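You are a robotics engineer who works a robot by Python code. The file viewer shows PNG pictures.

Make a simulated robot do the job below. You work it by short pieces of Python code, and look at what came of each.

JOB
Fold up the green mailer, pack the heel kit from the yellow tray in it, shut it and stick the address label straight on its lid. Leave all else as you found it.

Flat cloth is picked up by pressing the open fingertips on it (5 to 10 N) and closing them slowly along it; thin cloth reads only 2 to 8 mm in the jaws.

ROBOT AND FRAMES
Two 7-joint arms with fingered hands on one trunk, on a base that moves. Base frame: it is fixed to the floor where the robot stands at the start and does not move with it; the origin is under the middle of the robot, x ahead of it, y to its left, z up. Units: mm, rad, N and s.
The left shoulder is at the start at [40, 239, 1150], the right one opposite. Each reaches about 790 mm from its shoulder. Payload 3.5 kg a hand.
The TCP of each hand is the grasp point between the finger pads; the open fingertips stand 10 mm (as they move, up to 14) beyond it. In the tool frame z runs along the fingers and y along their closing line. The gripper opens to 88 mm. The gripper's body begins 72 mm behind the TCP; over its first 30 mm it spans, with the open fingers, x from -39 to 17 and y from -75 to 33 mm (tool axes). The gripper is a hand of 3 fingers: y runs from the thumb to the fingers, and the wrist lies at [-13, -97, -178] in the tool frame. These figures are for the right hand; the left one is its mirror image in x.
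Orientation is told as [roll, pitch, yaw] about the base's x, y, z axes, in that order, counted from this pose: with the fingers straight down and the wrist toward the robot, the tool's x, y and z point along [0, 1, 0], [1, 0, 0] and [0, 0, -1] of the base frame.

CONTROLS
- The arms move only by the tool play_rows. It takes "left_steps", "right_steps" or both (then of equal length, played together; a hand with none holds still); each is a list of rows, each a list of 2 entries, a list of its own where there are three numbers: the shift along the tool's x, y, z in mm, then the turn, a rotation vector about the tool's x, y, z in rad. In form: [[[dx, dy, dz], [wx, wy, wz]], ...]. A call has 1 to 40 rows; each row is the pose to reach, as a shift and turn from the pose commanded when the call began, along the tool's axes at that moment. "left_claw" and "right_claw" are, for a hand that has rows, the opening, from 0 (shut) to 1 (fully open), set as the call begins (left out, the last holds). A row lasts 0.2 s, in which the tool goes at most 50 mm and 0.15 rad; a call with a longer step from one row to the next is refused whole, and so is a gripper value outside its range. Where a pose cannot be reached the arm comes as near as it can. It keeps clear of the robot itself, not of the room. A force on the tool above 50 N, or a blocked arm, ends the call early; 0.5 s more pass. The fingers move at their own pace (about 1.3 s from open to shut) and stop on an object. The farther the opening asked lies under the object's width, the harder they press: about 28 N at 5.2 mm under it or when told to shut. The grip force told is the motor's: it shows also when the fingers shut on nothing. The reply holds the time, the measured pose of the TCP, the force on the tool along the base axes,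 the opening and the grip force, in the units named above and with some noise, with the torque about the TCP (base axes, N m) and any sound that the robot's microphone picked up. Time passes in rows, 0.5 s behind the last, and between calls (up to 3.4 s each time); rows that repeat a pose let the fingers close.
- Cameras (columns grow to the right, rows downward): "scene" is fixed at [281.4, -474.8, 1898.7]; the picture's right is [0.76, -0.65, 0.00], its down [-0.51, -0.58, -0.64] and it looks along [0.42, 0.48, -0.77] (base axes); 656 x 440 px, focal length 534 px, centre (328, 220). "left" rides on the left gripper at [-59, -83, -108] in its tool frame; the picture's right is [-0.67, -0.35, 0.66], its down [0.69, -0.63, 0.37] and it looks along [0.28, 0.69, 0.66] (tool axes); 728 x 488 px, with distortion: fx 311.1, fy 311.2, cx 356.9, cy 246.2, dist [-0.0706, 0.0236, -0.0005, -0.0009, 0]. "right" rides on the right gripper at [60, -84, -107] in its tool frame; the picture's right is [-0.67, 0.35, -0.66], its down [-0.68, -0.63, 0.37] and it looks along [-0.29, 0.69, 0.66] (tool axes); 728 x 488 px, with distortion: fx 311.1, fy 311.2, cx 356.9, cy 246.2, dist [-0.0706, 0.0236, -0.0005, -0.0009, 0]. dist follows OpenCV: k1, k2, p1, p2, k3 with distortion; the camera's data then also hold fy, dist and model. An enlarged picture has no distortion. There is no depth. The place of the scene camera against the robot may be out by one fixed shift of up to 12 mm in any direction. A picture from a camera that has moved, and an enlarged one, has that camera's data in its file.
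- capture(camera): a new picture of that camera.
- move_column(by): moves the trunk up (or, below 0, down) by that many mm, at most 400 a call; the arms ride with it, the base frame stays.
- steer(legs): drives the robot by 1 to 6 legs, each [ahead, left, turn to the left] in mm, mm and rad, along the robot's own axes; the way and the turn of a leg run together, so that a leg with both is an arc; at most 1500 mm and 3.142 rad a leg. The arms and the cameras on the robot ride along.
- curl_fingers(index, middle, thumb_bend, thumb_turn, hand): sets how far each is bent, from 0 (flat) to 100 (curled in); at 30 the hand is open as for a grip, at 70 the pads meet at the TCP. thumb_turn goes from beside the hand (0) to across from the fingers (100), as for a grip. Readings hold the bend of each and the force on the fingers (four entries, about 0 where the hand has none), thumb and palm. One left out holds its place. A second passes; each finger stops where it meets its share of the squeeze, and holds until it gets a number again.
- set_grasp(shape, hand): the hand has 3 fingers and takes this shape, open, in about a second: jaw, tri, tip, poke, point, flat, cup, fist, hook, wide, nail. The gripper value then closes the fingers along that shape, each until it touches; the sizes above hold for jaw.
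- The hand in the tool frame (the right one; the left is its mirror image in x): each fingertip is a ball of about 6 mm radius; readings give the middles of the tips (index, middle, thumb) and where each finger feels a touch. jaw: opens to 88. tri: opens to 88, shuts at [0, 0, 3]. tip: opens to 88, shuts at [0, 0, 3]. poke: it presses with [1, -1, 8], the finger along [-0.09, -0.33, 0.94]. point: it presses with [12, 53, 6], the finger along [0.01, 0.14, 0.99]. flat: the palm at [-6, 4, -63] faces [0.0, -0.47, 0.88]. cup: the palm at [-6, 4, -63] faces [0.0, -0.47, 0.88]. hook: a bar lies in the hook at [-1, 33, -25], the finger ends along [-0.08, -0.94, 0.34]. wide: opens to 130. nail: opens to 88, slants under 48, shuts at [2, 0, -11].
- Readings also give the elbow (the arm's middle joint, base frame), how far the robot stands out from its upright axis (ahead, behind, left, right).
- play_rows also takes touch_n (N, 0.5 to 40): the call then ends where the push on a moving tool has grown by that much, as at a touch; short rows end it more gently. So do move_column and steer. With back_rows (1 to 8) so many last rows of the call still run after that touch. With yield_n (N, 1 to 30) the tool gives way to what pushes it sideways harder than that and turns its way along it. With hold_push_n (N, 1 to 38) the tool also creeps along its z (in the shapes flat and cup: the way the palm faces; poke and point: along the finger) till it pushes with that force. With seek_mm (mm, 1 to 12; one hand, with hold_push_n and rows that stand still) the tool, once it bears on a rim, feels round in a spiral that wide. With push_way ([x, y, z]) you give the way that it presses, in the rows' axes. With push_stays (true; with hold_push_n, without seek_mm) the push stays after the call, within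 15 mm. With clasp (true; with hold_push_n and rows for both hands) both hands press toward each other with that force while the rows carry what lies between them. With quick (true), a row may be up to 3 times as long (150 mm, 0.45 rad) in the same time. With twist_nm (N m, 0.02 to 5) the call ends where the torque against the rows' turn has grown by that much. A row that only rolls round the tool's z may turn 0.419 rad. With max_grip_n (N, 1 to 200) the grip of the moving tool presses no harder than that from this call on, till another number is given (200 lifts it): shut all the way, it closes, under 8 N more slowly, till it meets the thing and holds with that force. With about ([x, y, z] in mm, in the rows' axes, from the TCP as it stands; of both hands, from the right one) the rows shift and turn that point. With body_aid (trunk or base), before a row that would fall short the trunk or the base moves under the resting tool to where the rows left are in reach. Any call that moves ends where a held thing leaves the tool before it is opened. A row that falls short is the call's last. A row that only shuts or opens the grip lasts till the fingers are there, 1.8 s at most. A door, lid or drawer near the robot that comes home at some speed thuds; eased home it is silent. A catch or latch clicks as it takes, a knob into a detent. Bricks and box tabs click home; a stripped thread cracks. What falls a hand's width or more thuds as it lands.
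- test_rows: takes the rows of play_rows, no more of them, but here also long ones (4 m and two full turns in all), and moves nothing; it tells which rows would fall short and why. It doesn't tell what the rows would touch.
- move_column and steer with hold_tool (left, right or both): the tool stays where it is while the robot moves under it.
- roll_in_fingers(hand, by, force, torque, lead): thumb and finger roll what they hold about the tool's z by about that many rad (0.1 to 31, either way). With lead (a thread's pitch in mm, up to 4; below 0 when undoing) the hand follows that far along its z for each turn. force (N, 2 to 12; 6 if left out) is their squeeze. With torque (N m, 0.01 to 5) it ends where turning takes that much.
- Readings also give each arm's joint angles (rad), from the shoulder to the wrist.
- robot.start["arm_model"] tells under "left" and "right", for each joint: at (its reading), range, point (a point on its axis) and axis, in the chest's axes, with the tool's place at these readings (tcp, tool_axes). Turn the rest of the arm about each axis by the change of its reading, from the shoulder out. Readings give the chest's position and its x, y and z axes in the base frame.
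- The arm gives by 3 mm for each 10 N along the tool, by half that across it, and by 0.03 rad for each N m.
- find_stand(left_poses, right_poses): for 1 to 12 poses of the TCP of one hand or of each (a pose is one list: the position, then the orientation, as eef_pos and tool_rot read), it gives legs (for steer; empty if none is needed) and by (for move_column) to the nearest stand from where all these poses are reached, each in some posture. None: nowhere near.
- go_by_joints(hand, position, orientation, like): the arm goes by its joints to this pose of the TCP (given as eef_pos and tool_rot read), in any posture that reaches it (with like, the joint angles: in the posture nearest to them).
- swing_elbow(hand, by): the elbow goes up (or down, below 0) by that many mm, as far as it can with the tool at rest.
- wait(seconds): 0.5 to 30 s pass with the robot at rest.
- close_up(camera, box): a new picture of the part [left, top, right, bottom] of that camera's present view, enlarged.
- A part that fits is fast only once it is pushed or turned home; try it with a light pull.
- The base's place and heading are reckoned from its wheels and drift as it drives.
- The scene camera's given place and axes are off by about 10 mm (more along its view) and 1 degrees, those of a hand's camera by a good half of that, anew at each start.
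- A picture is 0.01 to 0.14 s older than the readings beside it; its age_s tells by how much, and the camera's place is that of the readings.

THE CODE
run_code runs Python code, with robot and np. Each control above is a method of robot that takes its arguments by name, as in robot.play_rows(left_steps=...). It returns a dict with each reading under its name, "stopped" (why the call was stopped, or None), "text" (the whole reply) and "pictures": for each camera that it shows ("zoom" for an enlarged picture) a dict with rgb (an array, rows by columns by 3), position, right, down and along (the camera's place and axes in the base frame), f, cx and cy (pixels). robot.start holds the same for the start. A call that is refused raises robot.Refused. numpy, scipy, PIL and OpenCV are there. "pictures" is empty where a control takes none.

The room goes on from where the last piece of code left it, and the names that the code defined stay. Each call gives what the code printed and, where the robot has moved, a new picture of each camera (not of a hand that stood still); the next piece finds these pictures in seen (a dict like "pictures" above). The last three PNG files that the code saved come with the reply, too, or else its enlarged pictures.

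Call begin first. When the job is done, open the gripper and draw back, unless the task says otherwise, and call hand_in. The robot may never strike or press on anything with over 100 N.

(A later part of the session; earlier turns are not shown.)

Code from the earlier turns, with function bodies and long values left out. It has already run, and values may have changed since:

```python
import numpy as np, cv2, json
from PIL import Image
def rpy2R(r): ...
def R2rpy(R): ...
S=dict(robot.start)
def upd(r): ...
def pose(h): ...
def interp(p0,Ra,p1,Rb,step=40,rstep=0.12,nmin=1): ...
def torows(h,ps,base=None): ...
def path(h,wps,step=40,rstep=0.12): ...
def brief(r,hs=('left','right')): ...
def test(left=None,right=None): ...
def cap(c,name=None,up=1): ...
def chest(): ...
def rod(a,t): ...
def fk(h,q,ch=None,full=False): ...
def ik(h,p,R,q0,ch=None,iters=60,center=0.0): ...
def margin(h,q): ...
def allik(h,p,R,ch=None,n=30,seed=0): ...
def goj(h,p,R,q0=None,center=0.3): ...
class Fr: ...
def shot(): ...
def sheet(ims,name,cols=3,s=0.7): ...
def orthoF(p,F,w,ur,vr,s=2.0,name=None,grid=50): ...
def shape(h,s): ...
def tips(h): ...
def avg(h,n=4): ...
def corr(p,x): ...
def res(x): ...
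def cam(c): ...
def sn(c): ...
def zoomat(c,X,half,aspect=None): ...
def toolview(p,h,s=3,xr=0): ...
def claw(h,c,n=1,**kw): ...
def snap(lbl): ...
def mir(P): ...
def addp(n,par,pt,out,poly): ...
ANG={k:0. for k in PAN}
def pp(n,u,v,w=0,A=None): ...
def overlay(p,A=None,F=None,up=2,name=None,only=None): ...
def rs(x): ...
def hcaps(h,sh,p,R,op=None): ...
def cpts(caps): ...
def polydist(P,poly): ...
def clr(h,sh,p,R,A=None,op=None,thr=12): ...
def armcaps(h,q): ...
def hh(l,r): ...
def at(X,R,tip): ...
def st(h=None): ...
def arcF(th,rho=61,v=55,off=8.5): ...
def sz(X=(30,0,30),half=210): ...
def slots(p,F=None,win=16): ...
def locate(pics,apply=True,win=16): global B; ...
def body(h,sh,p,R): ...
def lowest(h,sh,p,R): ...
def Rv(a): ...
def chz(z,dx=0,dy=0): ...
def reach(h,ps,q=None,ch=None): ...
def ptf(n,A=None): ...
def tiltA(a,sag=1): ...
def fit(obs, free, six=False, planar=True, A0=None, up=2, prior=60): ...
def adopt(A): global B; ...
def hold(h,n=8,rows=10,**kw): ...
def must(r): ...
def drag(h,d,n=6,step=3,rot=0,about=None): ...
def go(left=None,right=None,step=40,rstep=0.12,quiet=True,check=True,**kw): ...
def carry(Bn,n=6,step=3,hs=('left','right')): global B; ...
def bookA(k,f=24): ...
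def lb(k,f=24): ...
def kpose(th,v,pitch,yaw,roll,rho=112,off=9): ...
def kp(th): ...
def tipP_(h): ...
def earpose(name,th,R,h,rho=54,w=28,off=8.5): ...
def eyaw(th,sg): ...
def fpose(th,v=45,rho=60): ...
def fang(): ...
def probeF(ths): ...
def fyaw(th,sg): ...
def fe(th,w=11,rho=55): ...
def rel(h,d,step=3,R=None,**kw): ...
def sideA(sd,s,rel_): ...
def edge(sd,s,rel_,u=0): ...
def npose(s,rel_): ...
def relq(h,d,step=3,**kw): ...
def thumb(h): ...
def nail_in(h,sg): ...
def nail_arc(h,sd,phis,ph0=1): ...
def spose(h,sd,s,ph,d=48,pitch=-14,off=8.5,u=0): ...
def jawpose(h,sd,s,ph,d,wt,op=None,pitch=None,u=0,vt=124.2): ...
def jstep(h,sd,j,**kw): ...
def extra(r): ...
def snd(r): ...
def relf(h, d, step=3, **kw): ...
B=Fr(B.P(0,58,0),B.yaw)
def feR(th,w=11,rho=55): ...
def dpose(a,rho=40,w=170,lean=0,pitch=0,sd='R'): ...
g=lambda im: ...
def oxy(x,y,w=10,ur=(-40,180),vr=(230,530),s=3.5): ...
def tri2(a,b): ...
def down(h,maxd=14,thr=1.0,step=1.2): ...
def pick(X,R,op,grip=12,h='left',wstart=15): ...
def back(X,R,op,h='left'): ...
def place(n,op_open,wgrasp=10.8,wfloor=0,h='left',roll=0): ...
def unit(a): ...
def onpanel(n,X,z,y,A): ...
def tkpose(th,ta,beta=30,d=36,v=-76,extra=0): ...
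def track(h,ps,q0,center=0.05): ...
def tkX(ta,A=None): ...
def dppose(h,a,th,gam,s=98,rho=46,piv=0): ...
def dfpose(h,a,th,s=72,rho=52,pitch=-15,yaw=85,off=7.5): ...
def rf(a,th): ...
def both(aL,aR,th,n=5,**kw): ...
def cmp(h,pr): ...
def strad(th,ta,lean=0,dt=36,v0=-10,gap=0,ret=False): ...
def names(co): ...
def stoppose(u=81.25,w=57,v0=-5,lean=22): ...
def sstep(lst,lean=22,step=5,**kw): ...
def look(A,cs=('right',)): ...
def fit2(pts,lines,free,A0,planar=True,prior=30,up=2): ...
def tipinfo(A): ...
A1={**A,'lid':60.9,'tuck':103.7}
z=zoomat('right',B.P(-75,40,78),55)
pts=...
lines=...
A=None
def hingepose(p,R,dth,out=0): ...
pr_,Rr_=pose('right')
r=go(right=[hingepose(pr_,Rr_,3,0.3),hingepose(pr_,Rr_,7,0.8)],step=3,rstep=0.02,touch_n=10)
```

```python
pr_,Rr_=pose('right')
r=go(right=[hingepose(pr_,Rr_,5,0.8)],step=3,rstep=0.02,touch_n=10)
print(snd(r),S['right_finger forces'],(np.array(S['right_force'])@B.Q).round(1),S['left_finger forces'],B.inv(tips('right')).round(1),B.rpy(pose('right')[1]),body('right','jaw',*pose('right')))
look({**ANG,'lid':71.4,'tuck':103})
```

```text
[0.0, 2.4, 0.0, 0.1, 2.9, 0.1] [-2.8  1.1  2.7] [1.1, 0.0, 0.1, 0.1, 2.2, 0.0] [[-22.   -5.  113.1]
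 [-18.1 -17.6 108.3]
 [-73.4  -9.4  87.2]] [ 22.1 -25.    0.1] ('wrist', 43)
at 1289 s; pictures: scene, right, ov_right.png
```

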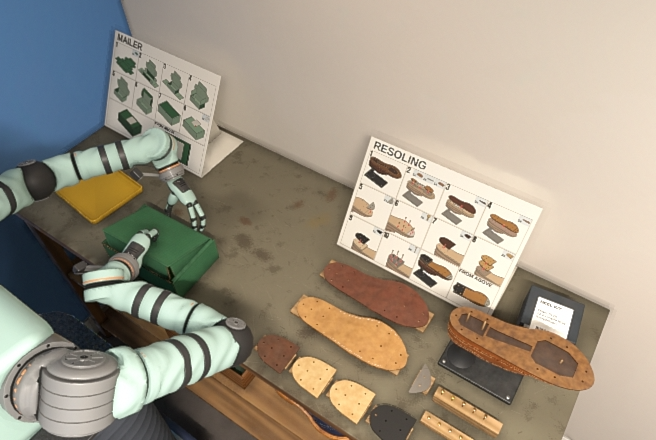

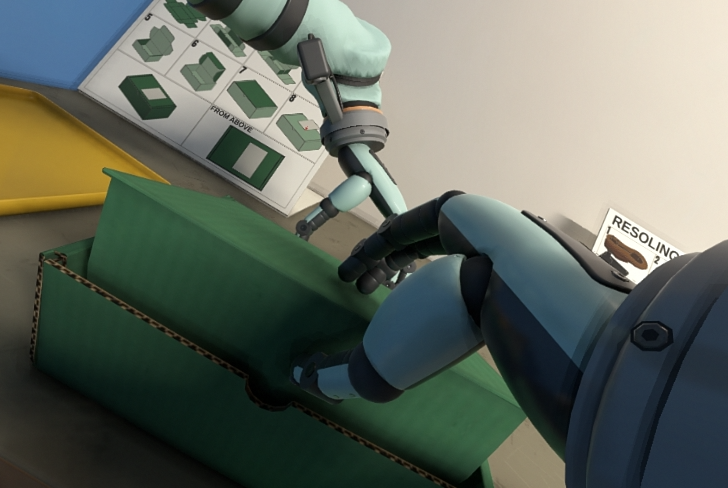

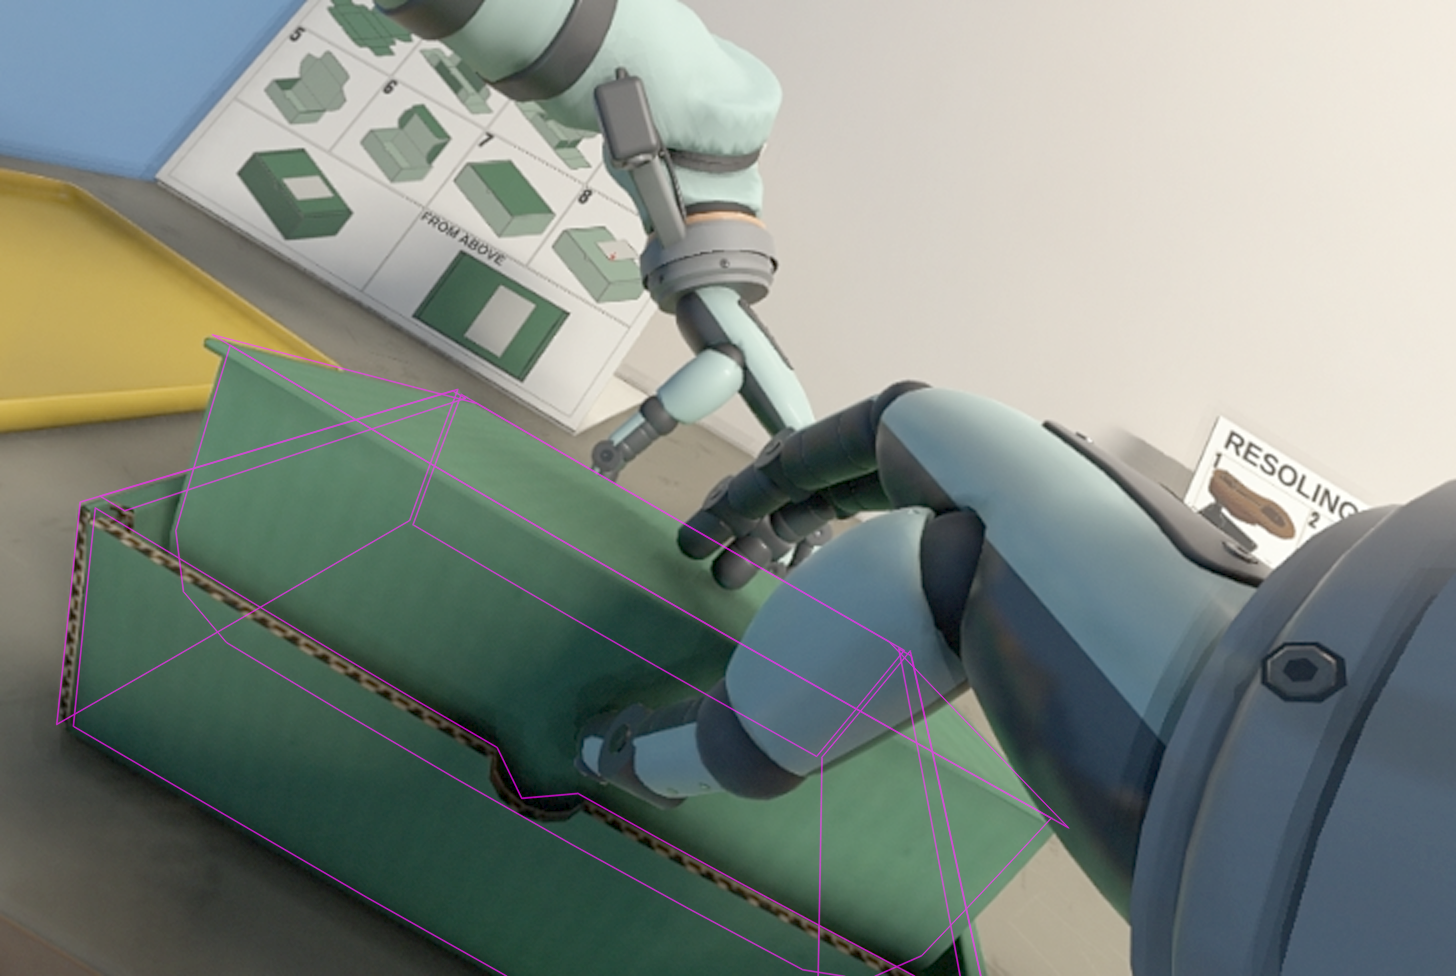

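```python
pr_,Rr_=pose('right'); M_=tips('right')[1]; mt_=np.array(S['right_fingertips'][1])
wl_=[(M_+Rv(-a)@(pr_-M_),Rv(-a)@Rr_) for a in (10,20,30,40)]
r=go(right=wl_,step=5,rstep=0.08,touch_n=10)
print(snd(r),S['right_finger forces'],(np.array(S['right_force'])@B.Q).round(1),S['left_finger forces'],B.inv(tips('right')).round(1),B.rpy(pose('right')[1]))
Rr_=pose('right')[1]
def lidtip(th,d=46,v=-17.6,off=7.25): return pp('lid',290.5-d,v,-off,A={**ANG,'lid':th})
for th in (78,84):
    r=go(right=[(at(lidtip(th),Rr_,mt_),Rr_)],step=3,touch_n=10)
    print(th,snd(r),S['right_finger forces'],(np.array(S['right_force'])@B.Q).round(1),S['left_finger forces'],B.inv(tips('right')).round(1)[1])
look({**ANG,'lid':84,'tuck':95})
```

```text
>> stopped in row 12 (right hand): the held thing left the tool; the commanded pose is now the measured one
left B: [81.9 -3.1 57.3] rpy [-22.2   0.5 -86.9] tips [[79.3, -52.5, 57.0], [92.5, -52.6, 50.9], [77.5, 41.3, 57.8]] F [1.  0.2 0.1] ff [0.0, 0.0, 0.0, 0.1, 0.2, 0.1]
right B: [-43.7 -10.  118.9] rpy [21.8 10.  -0.1] tips [[-16.1, -3.8, 112.2], [-15.9, -17.4, 107.9], [-73.5, -9.0, 122.2]] F [0.2 0.7 0.6] ff [0.0, 0.0, 0.0, 0.0, 0.0, 0.1]
Traceback (most recent call last):
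  File "code201", line 4, in <module>
    r=go(right=wl_,step=5,rstep=0.08,touch_n=10)
  File "code44", line 12, in go
    return must(_go(left,right,step,rstep,quiet,**kw))
  File "code40", line 19, in must
    if r.get('bad'): st(); raise RuntimeError('move ended early')
                           ^^^^^^^^^^^^^^^^^^^^^^^^^^^^^^^^^^^^^^
RuntimeError: move ended early
at 1294 s; pictures: scene, right, left
```

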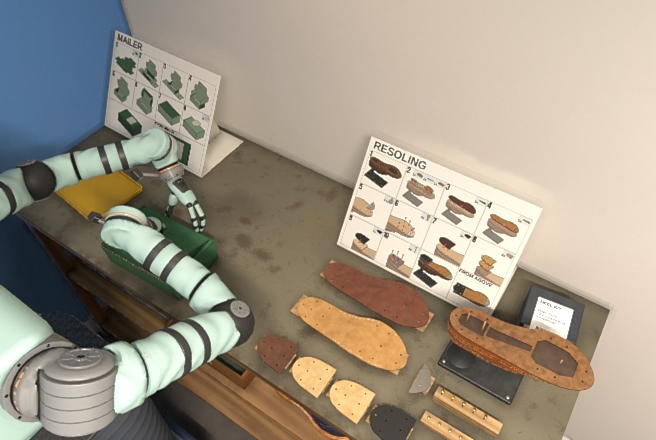

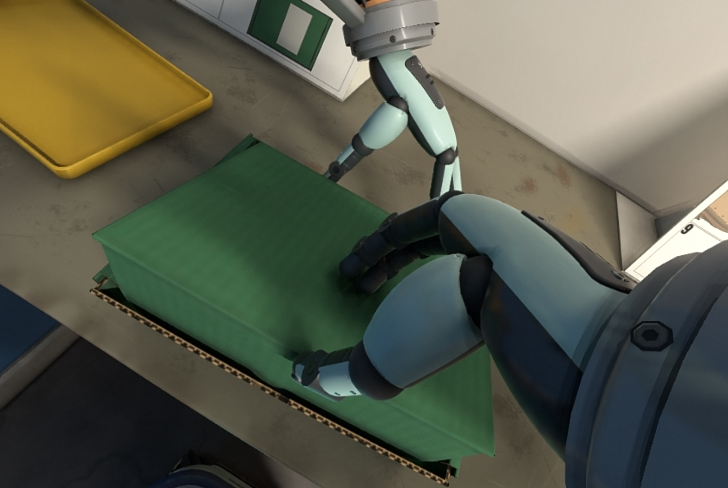

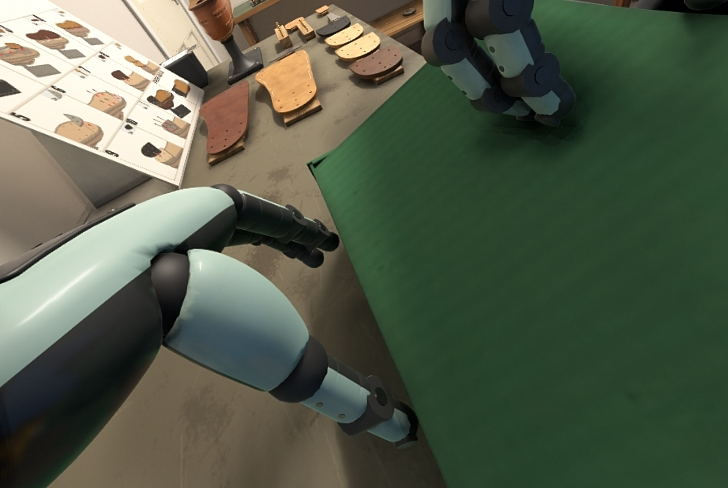

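```python
mt_=np.array(S['right_fingertips'][1]); Rr_=Rv(-6)@pose('right')[1]
def lidtip(th,d=46,v=-17.6,off=7.25): return pp('lid',290.5-d,v,-off,A={**ANG,'lid':th})
for th in (72,78,84,88):
    r=go(right=[(at(lidtip(th),Rr_,mt_),Rr_)],step=3,touch_n=12)
    print(th,snd(r),S['right_finger forces'],(np.array(S['right_force'])@B.Q).round(1),S['left_finger forces'],B.inv(tips('right')).round(1)[1:].tolist())
look({**ANG,'lid':88,'tuck':92})
```

```text
72  [0.0, 0.0, 0.0, 0.1, 0.1, 0.0] [ 0.  -0.6  0.5] [0.1, 0.1, 0.0, 0.0, 0.0, 0.0] [[-16.0, -17.7, 109.7], [-71.8, -9.3, 130.1]]
78  [0.0, 2.7, 0.1, 0.1, 0.0, 0.0] [ 2.1 -0.4  2.5] [0.0, 0.0, 0.1, 0.0, 0.1, 0.0] [[-20.6, -17.8, 99.5], [-76.5, -9.4, 119.7]]
84  [0.1, 2.9, 0.0, 0.0, 0.0, 0.0] [1.6 0.3 2.2] [0.0, 0.1, 0.0, 0.1, 0.0, 0.1] [[-22.6, -16.8, 90.0], [-78.5, -8.3, 110.2]]
88  [0.0, 2.8, 0.0, 0.0, 0.0, 0.0] [-0.2  0.9  2.4] [0.1, 0.1, 0.0, 0.1, 0.0, 0.1] [[-24.5, -17.5, 84.6], [-79.1, -9.3, 104.7]]
at 1299 s; pictures: scene, right, ov_right.png
```

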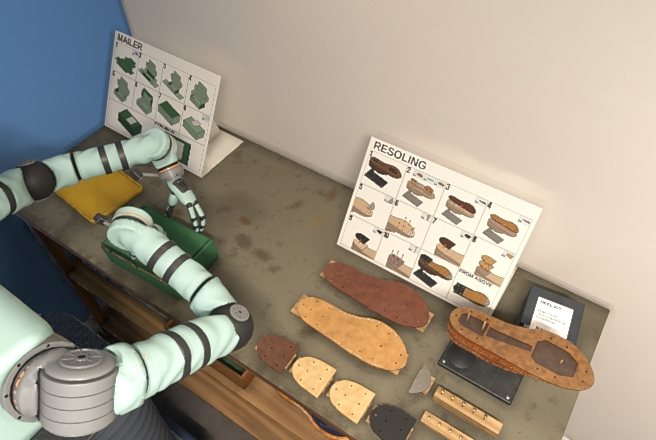

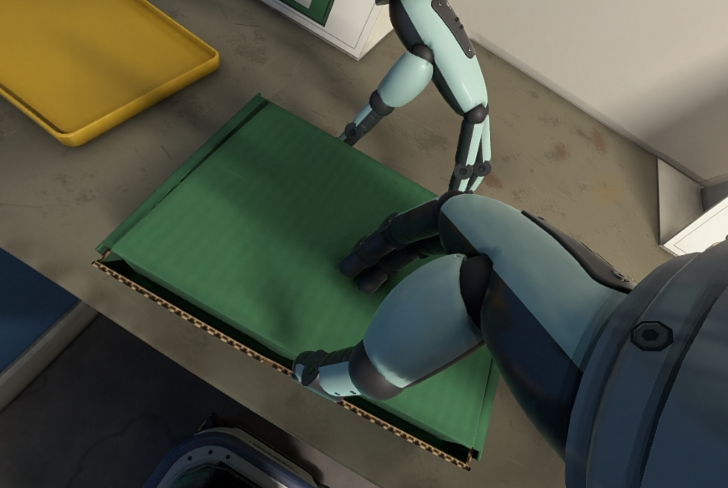

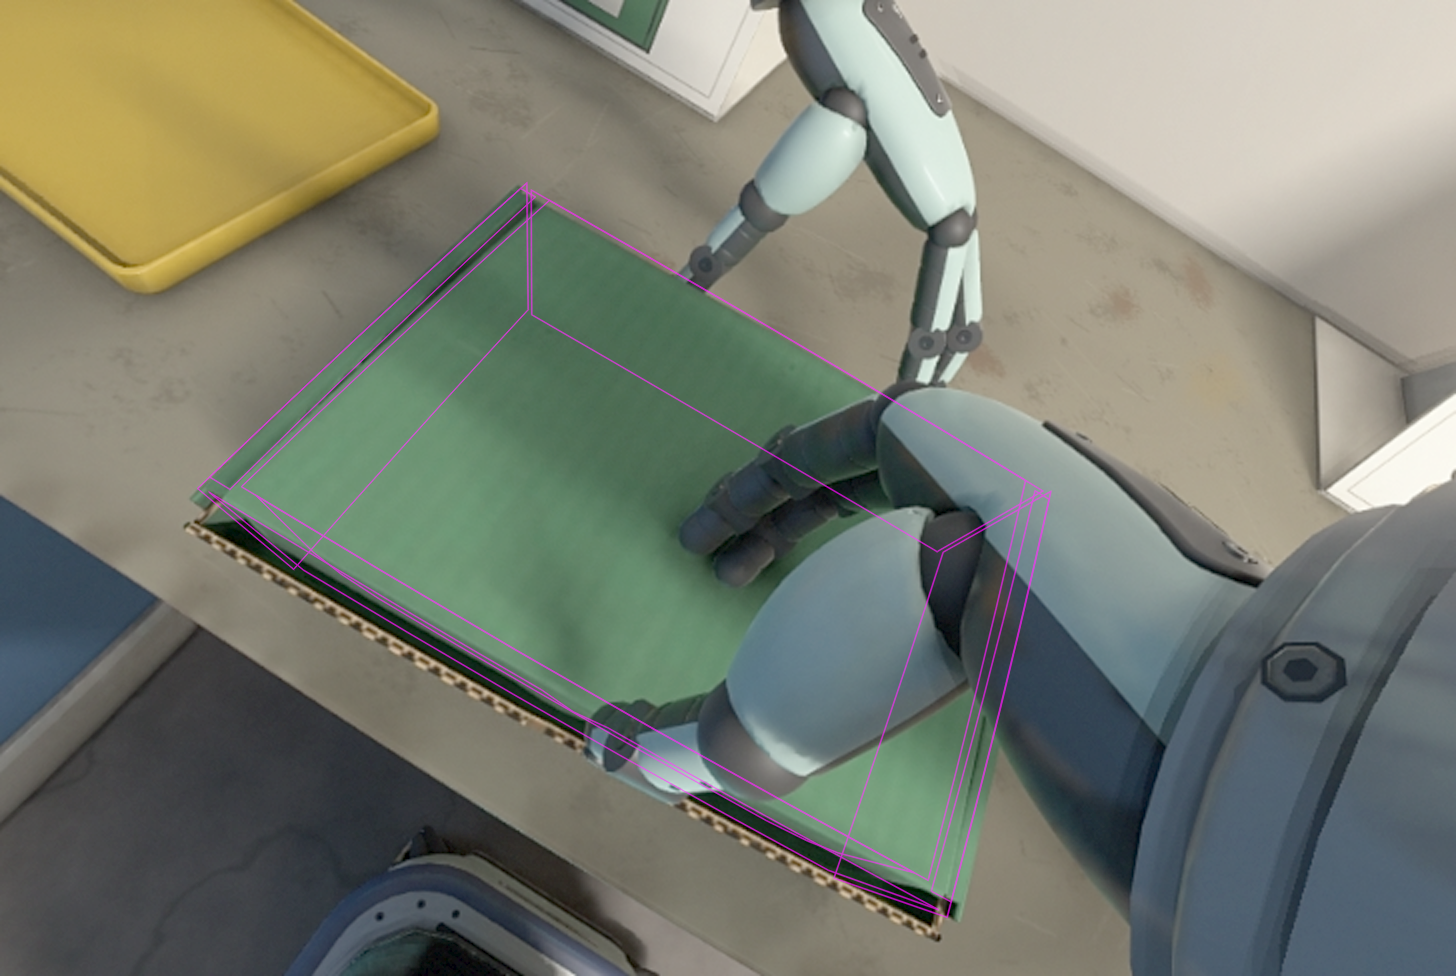

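```python
for th in (90,91.5,93,94.5):
    p,R=pose('right'); tgt=at(lidtip(th),Rr_,mt_); d_=tgt-p
    r=upd(robot.play_rows(right_steps=[[(R.T@d_*k/2).tolist(),[0,0,0]] for k in (1,2)]+[[(R.T@d_).tolist(),[0,0,0]]],touch_n=10))
    print(th,r['stopped'],snd(r),S['right_finger forces'],(np.array(S['right_force'])@B.Q).round(1),S['left_finger forces'],B.inv(tips('right')).round(1)[1:].tolist())
    if r['stopped'] or S['right_finger forces'][1]>7: break
look({**ANG,'lid':91,'tuck':90})
```

```text
90 None  [0.0, 2.6, 0.0, 0.0, 0.0, 0.1] [0.6 0.8 2.1] [0.0, 0.0, 0.1, 0.0, 0.0, 0.1] [[-24.7, -17.1, 77.5], [-80.2, -8.8, 98.0]]
91.5 None  [0.1, 1.7, 0.0, 0.0, 0.0, 0.1] [-0.2  0.6  1.4] [0.1, 0.0, 0.0, 0.0, 0.0, 0.0] [[-24.9, -17.1, 77.5], [-80.4, -8.7, 98.0]]
93 None  [0.0, 2.3, 0.1, 0.0, 0.0, 0.0] [-0.5  0.4  2. ] [0.1, 0.1, 0.0, 0.1, 0.0, 0.1] [[-26.4, -18.6, 76.0], [-80.8, -10.6, 96.3]]
94.5 None  [0.1, 9.3, 0.0, 0.0, 0.1, 0.0] [ 1.5 -2.9  9.4] [0.0, 0.0, 0.0, 0.1, 0.1, 0.0] [[-24.8, -19.5, 75.6], [-79.0, -10.6, 93.8]]
at 1303 s; pictures: scene, right, ov_right.png
```

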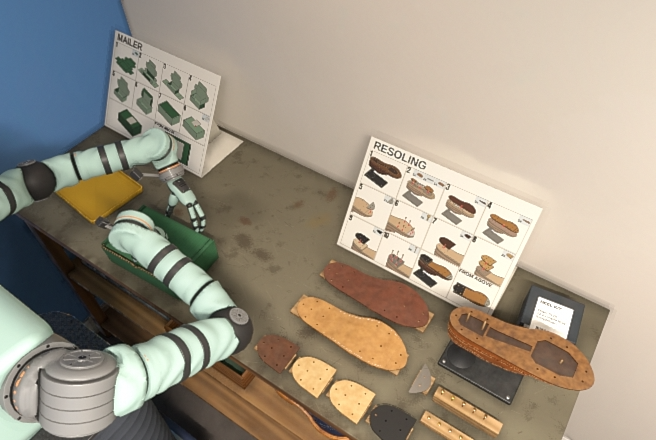

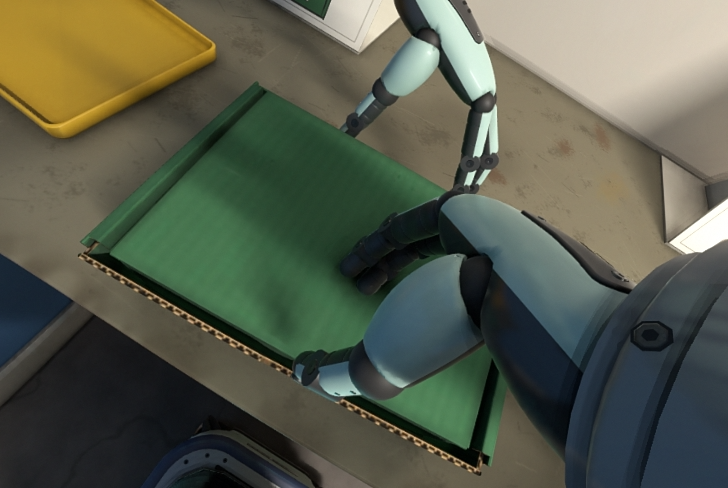

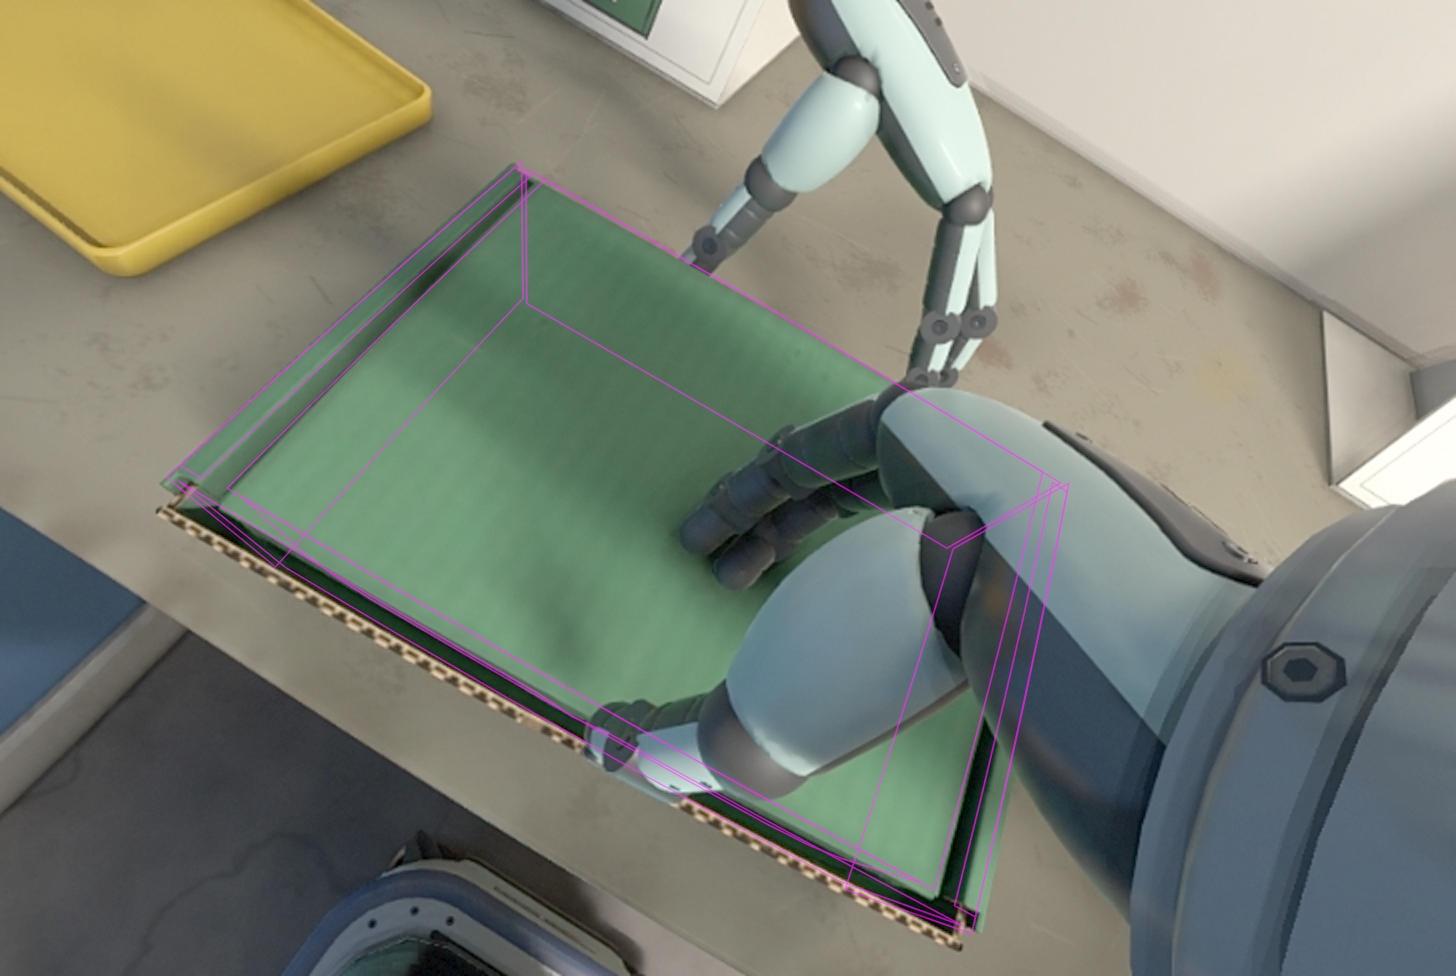

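```python
r=upd(robot.wait(seconds=4)); print(S['right_finger forces'])
relf('right',(0,0,6),step=2); print(S['right_finger forces'],B.inv(tips('right'))[1])
relf('right',(0,0,40),step=10)
r=upd(robot.wait(seconds=2))
look({**ANG,'lid':90,'tuck':90},('right','left'))
```

```text
[0.0, 12.2, 0.1, 0.0, 0.1, 0.0]
[0.0, 5.1, 0.1, 0.0, 0.0, 0.0] [-19.9 -18.3  75.2]
at 1311 s; pictures: scene, right, ov_right.png, ov_left.png
```

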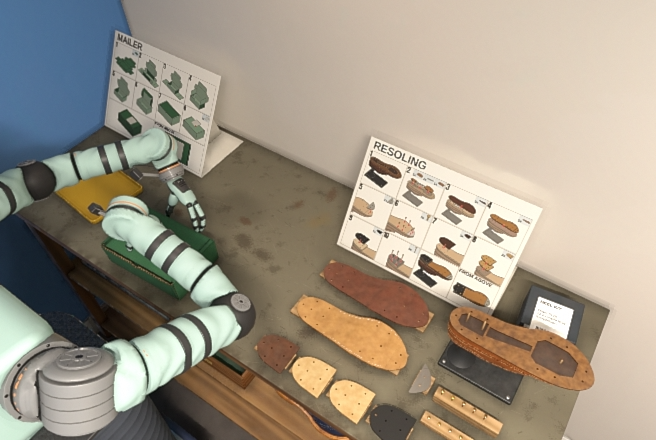

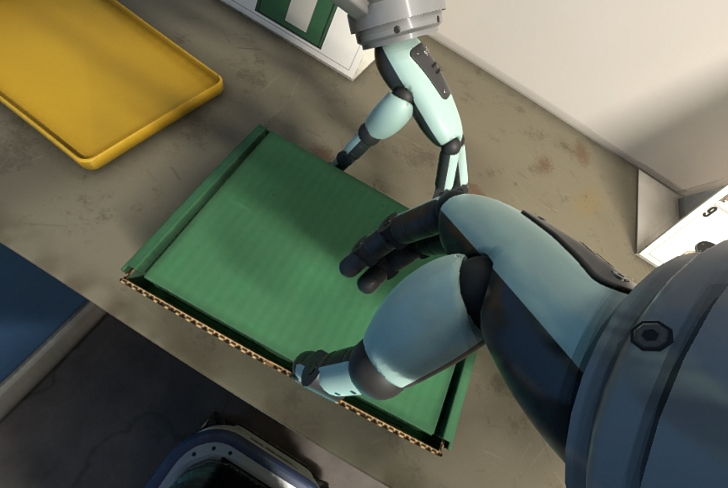

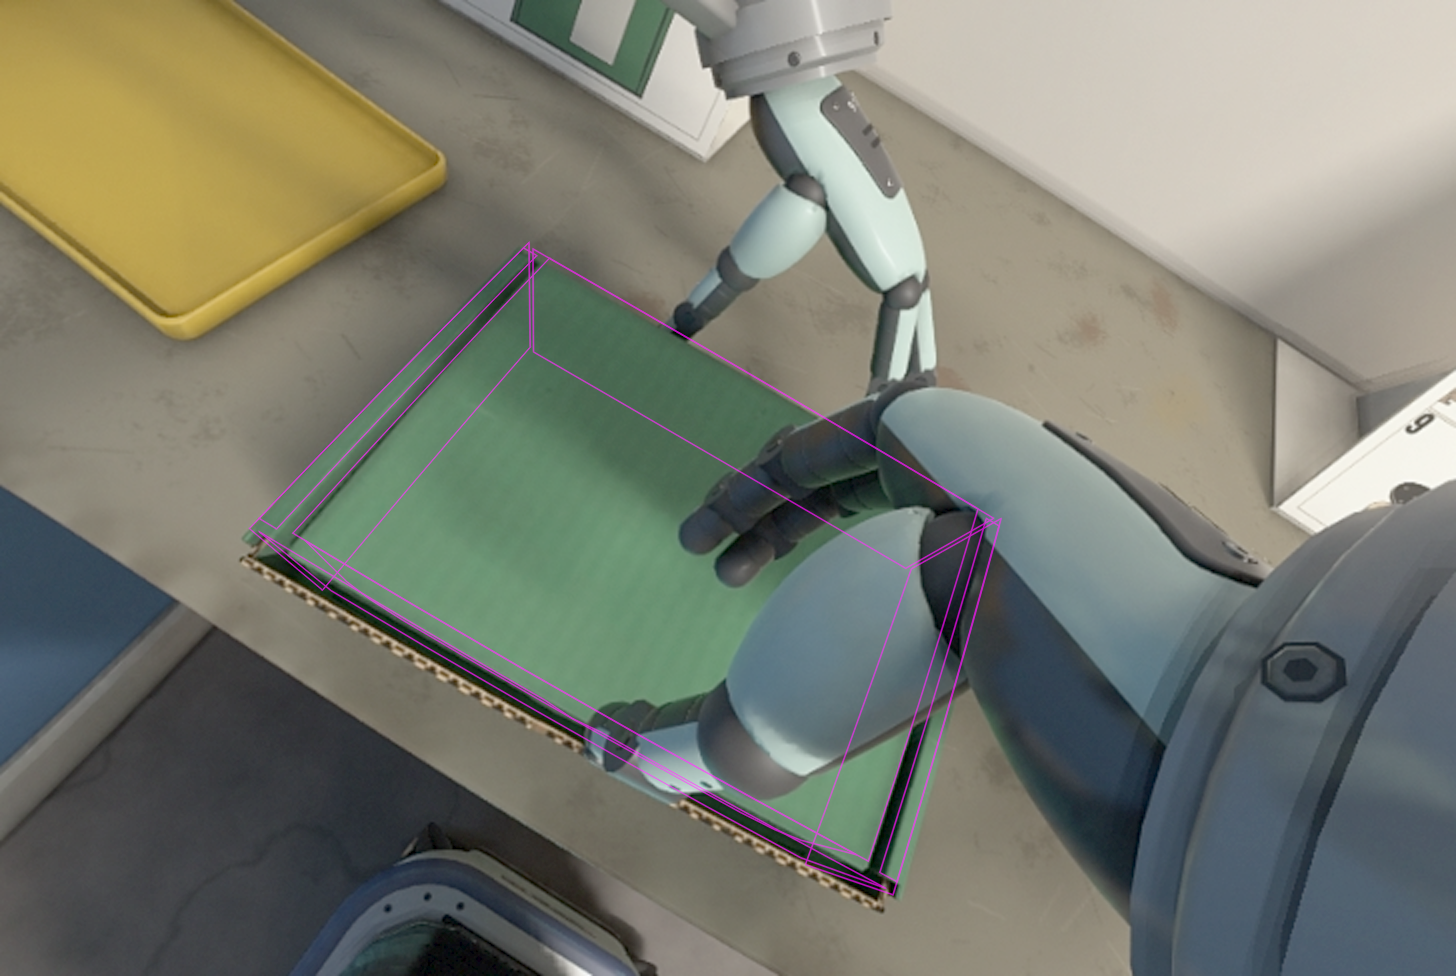

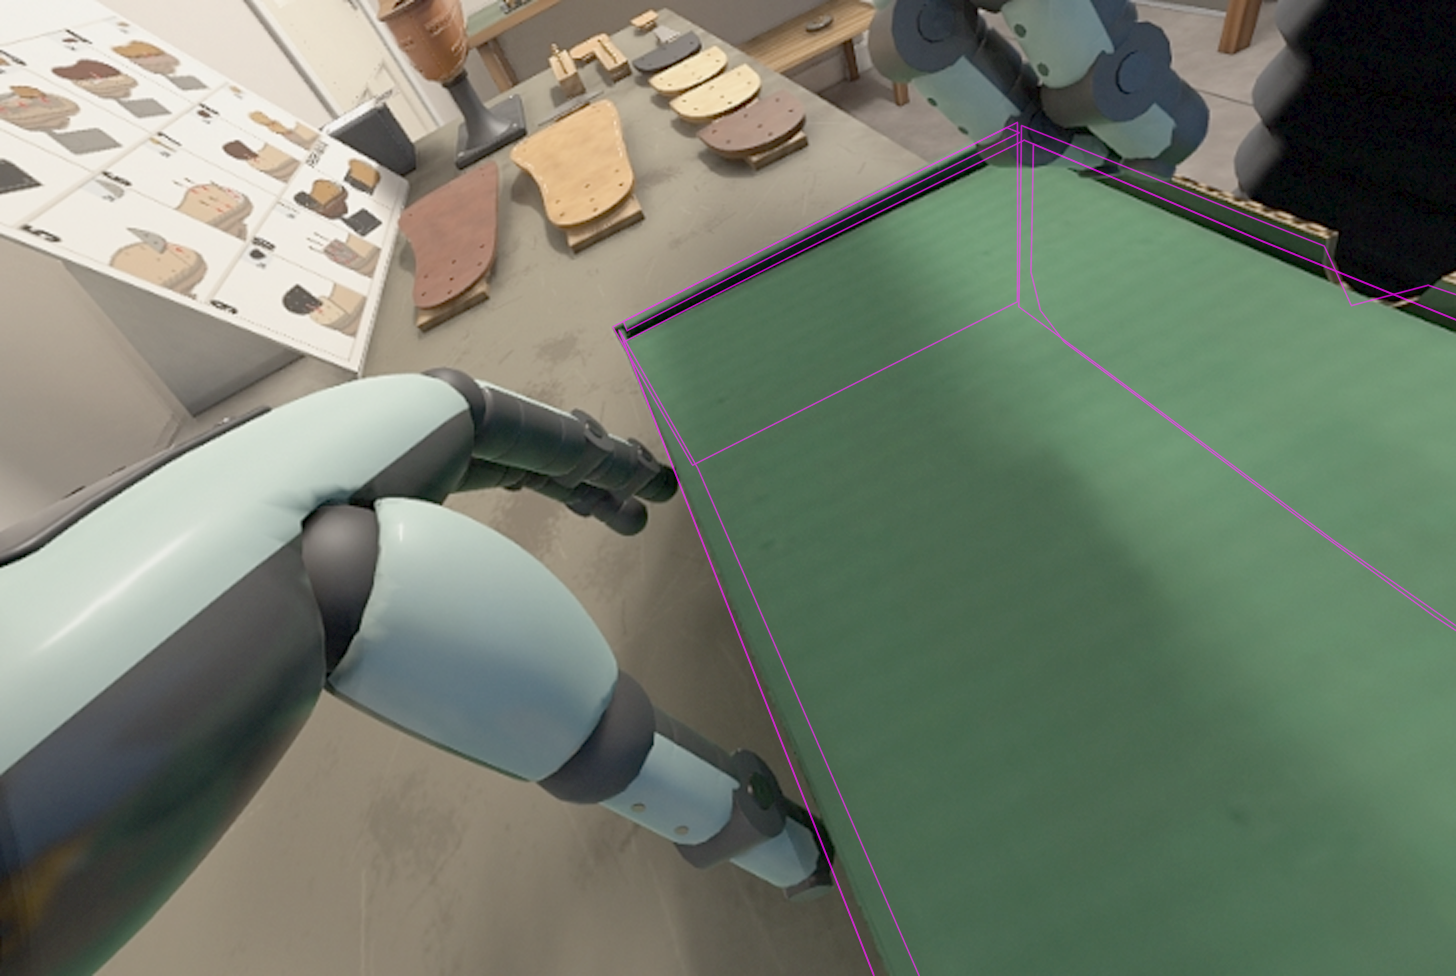

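```python
claw('right',0.0,6,max_grip_n=15)
mt_=np.array(S['right_fingertips'][1]); print(S['right_fingertips'])
Rp_=Rv(15)@B.R(0,0,70)
wl_=[(B.P(-60,-30,150),B.R(15,0,30)),(at((-100,-25,120),Rp_,mt_),Rp_),(at((-97,-25,60),Rp_,mt_),Rp_)]
for p,R in wl_: print(clr('right','shut',p,R,{**ANG,'lid':91,'tuck':90,'F':85},thr=20),body('right','shut',p,R))
go(right=wl_[:2],step=25); go(right=wl_[2:],step=12,touch_n=6)
print(B.inv(tips('right')),S['right_joint angles'])
look({**ANG,'lid':91,'tuck':90},('right',))
```

```text
[[5.7, 0.4, 2.6], [-8.4, -0.1, 1.7], [-1.5, -2.0, 1.0]]
{} ('cam', 113)
{} ('cam', 44)
{'F': ('m1', 3.5), 'lid': ('m1', 14.9), 'tuck': ('m1', 13.6)} ('cam', 47)
[[-108.2  -18.    56. ]
 [ -95.9  -23.4   60.3]
 [-102.9  -22.8   59.1]] [0.977, 0.466, -1.23, 2.147, 0.852, -1.415, 0.82]
at 1320 s; pictures: scene, right, ov_right.png
```

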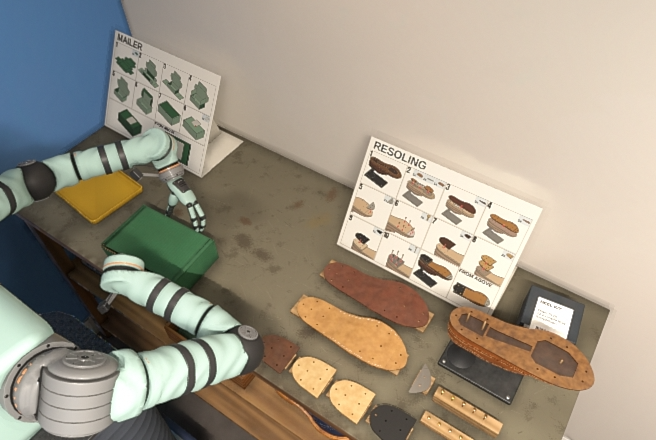

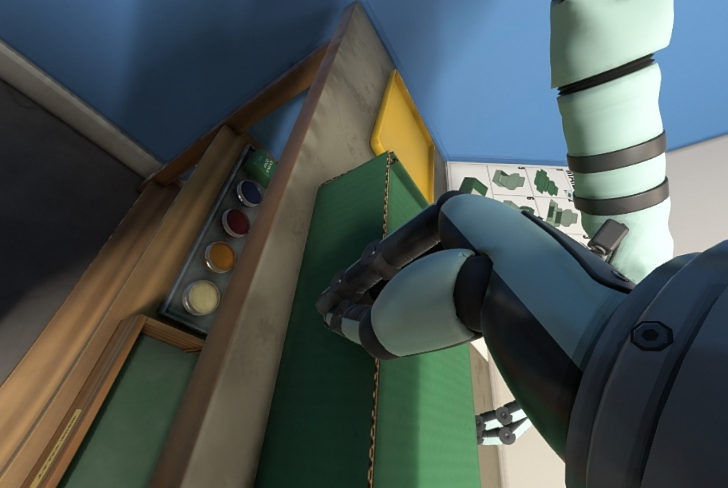

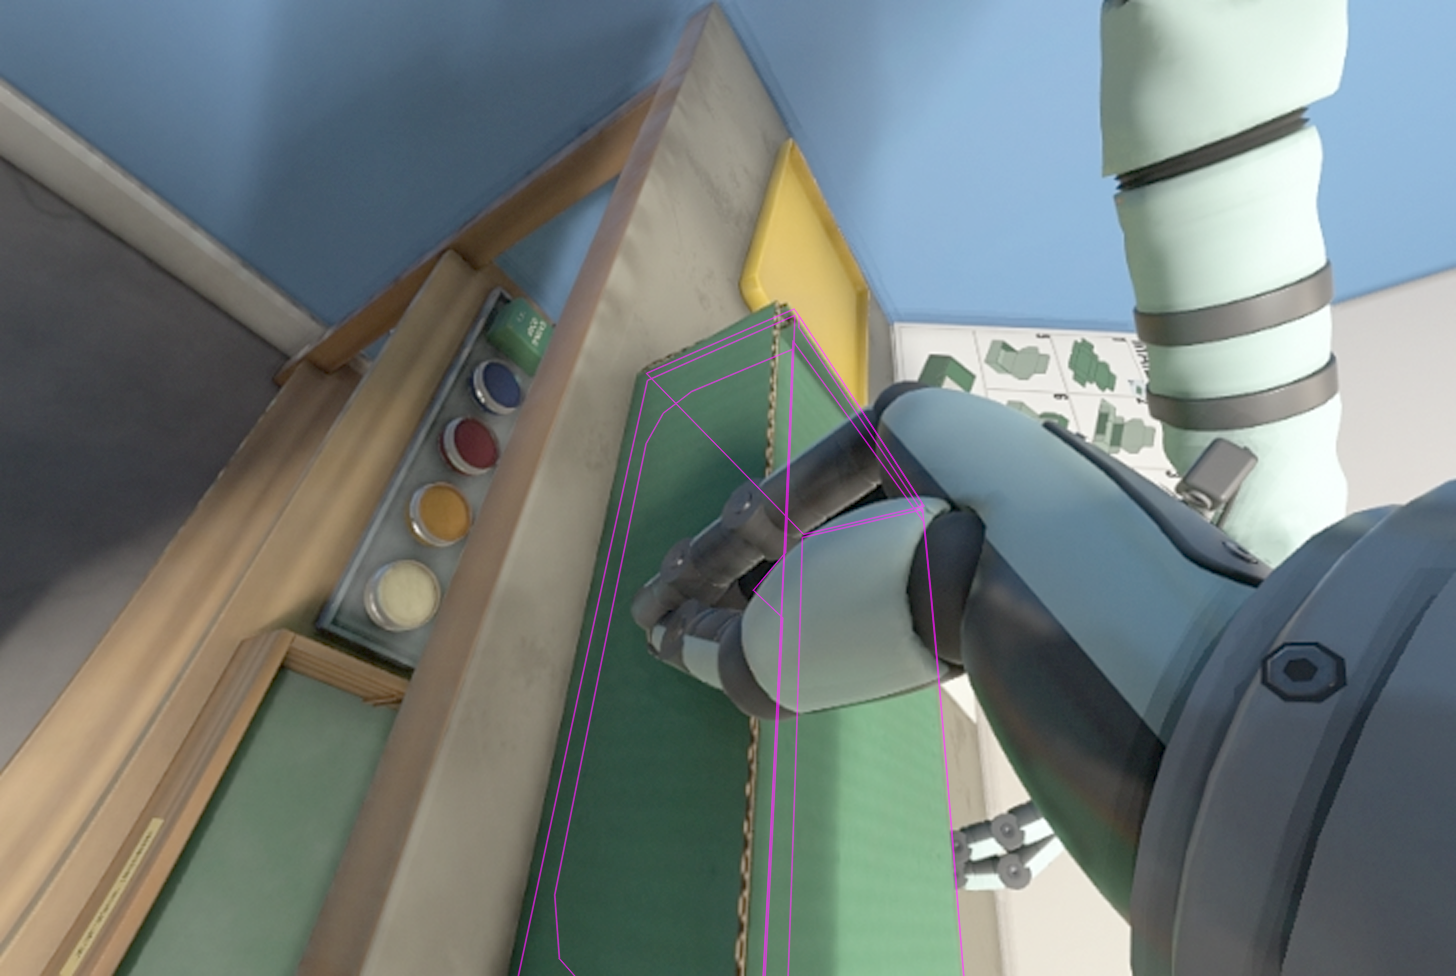

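```python
for k in range(6):
    p,R=pose('right'); d_=B.Q@np.array([8 if k==0 else 3,0,0])
    r=upd(robot.play_rows(right_steps=[[(R.T@d_*j/3).tolist(),[0,0,0]] for j in (1,2,3,3)],touch_n=7))
    F_=np.array(S['right_force'])@B.Q
    print(r['stopped'],snd(r),F_.round(1),S['left_finger forces'],B.inv(tips('right')).round(1)[1],B.inv(tips('left'))[:,0].round(1))
    if r['stopped'] or F_[0]<-5.5: break
look({**ANG,'lid':91,'tuck':90},('right','left'))
```

```text
None  [-0.8  0.1  0.9] [0.0, 0.1, 0.1, 0.1, 0.1, 0.0] [-87.5 -24.4  60.7] [79.4 92.7 79.2]
None  [-1.4 -0.8  0.8] [0.4, 0.0, 0.1, 0.0, 0.4, 0.0] [-86.8 -24.6  60.6] [79.5 92.8 79.3]
None  [-5.4  0.3 -0.3] [2.5, 0.0, 0.0, 0.0, 2.3, 0.0] [-81.7 -25.3  60.1] [81.3 94.3 80.1]
None  [-9.6  0.8  1.1] [7.0, 0.0, 0.1, 0.0, 1.8, 0.1] [-80.7 -25.7  60.9] [82.9 95.1 82. ]
at 1328 s; pictures: scene, right, left, ov_right.png, ov_left.png
```

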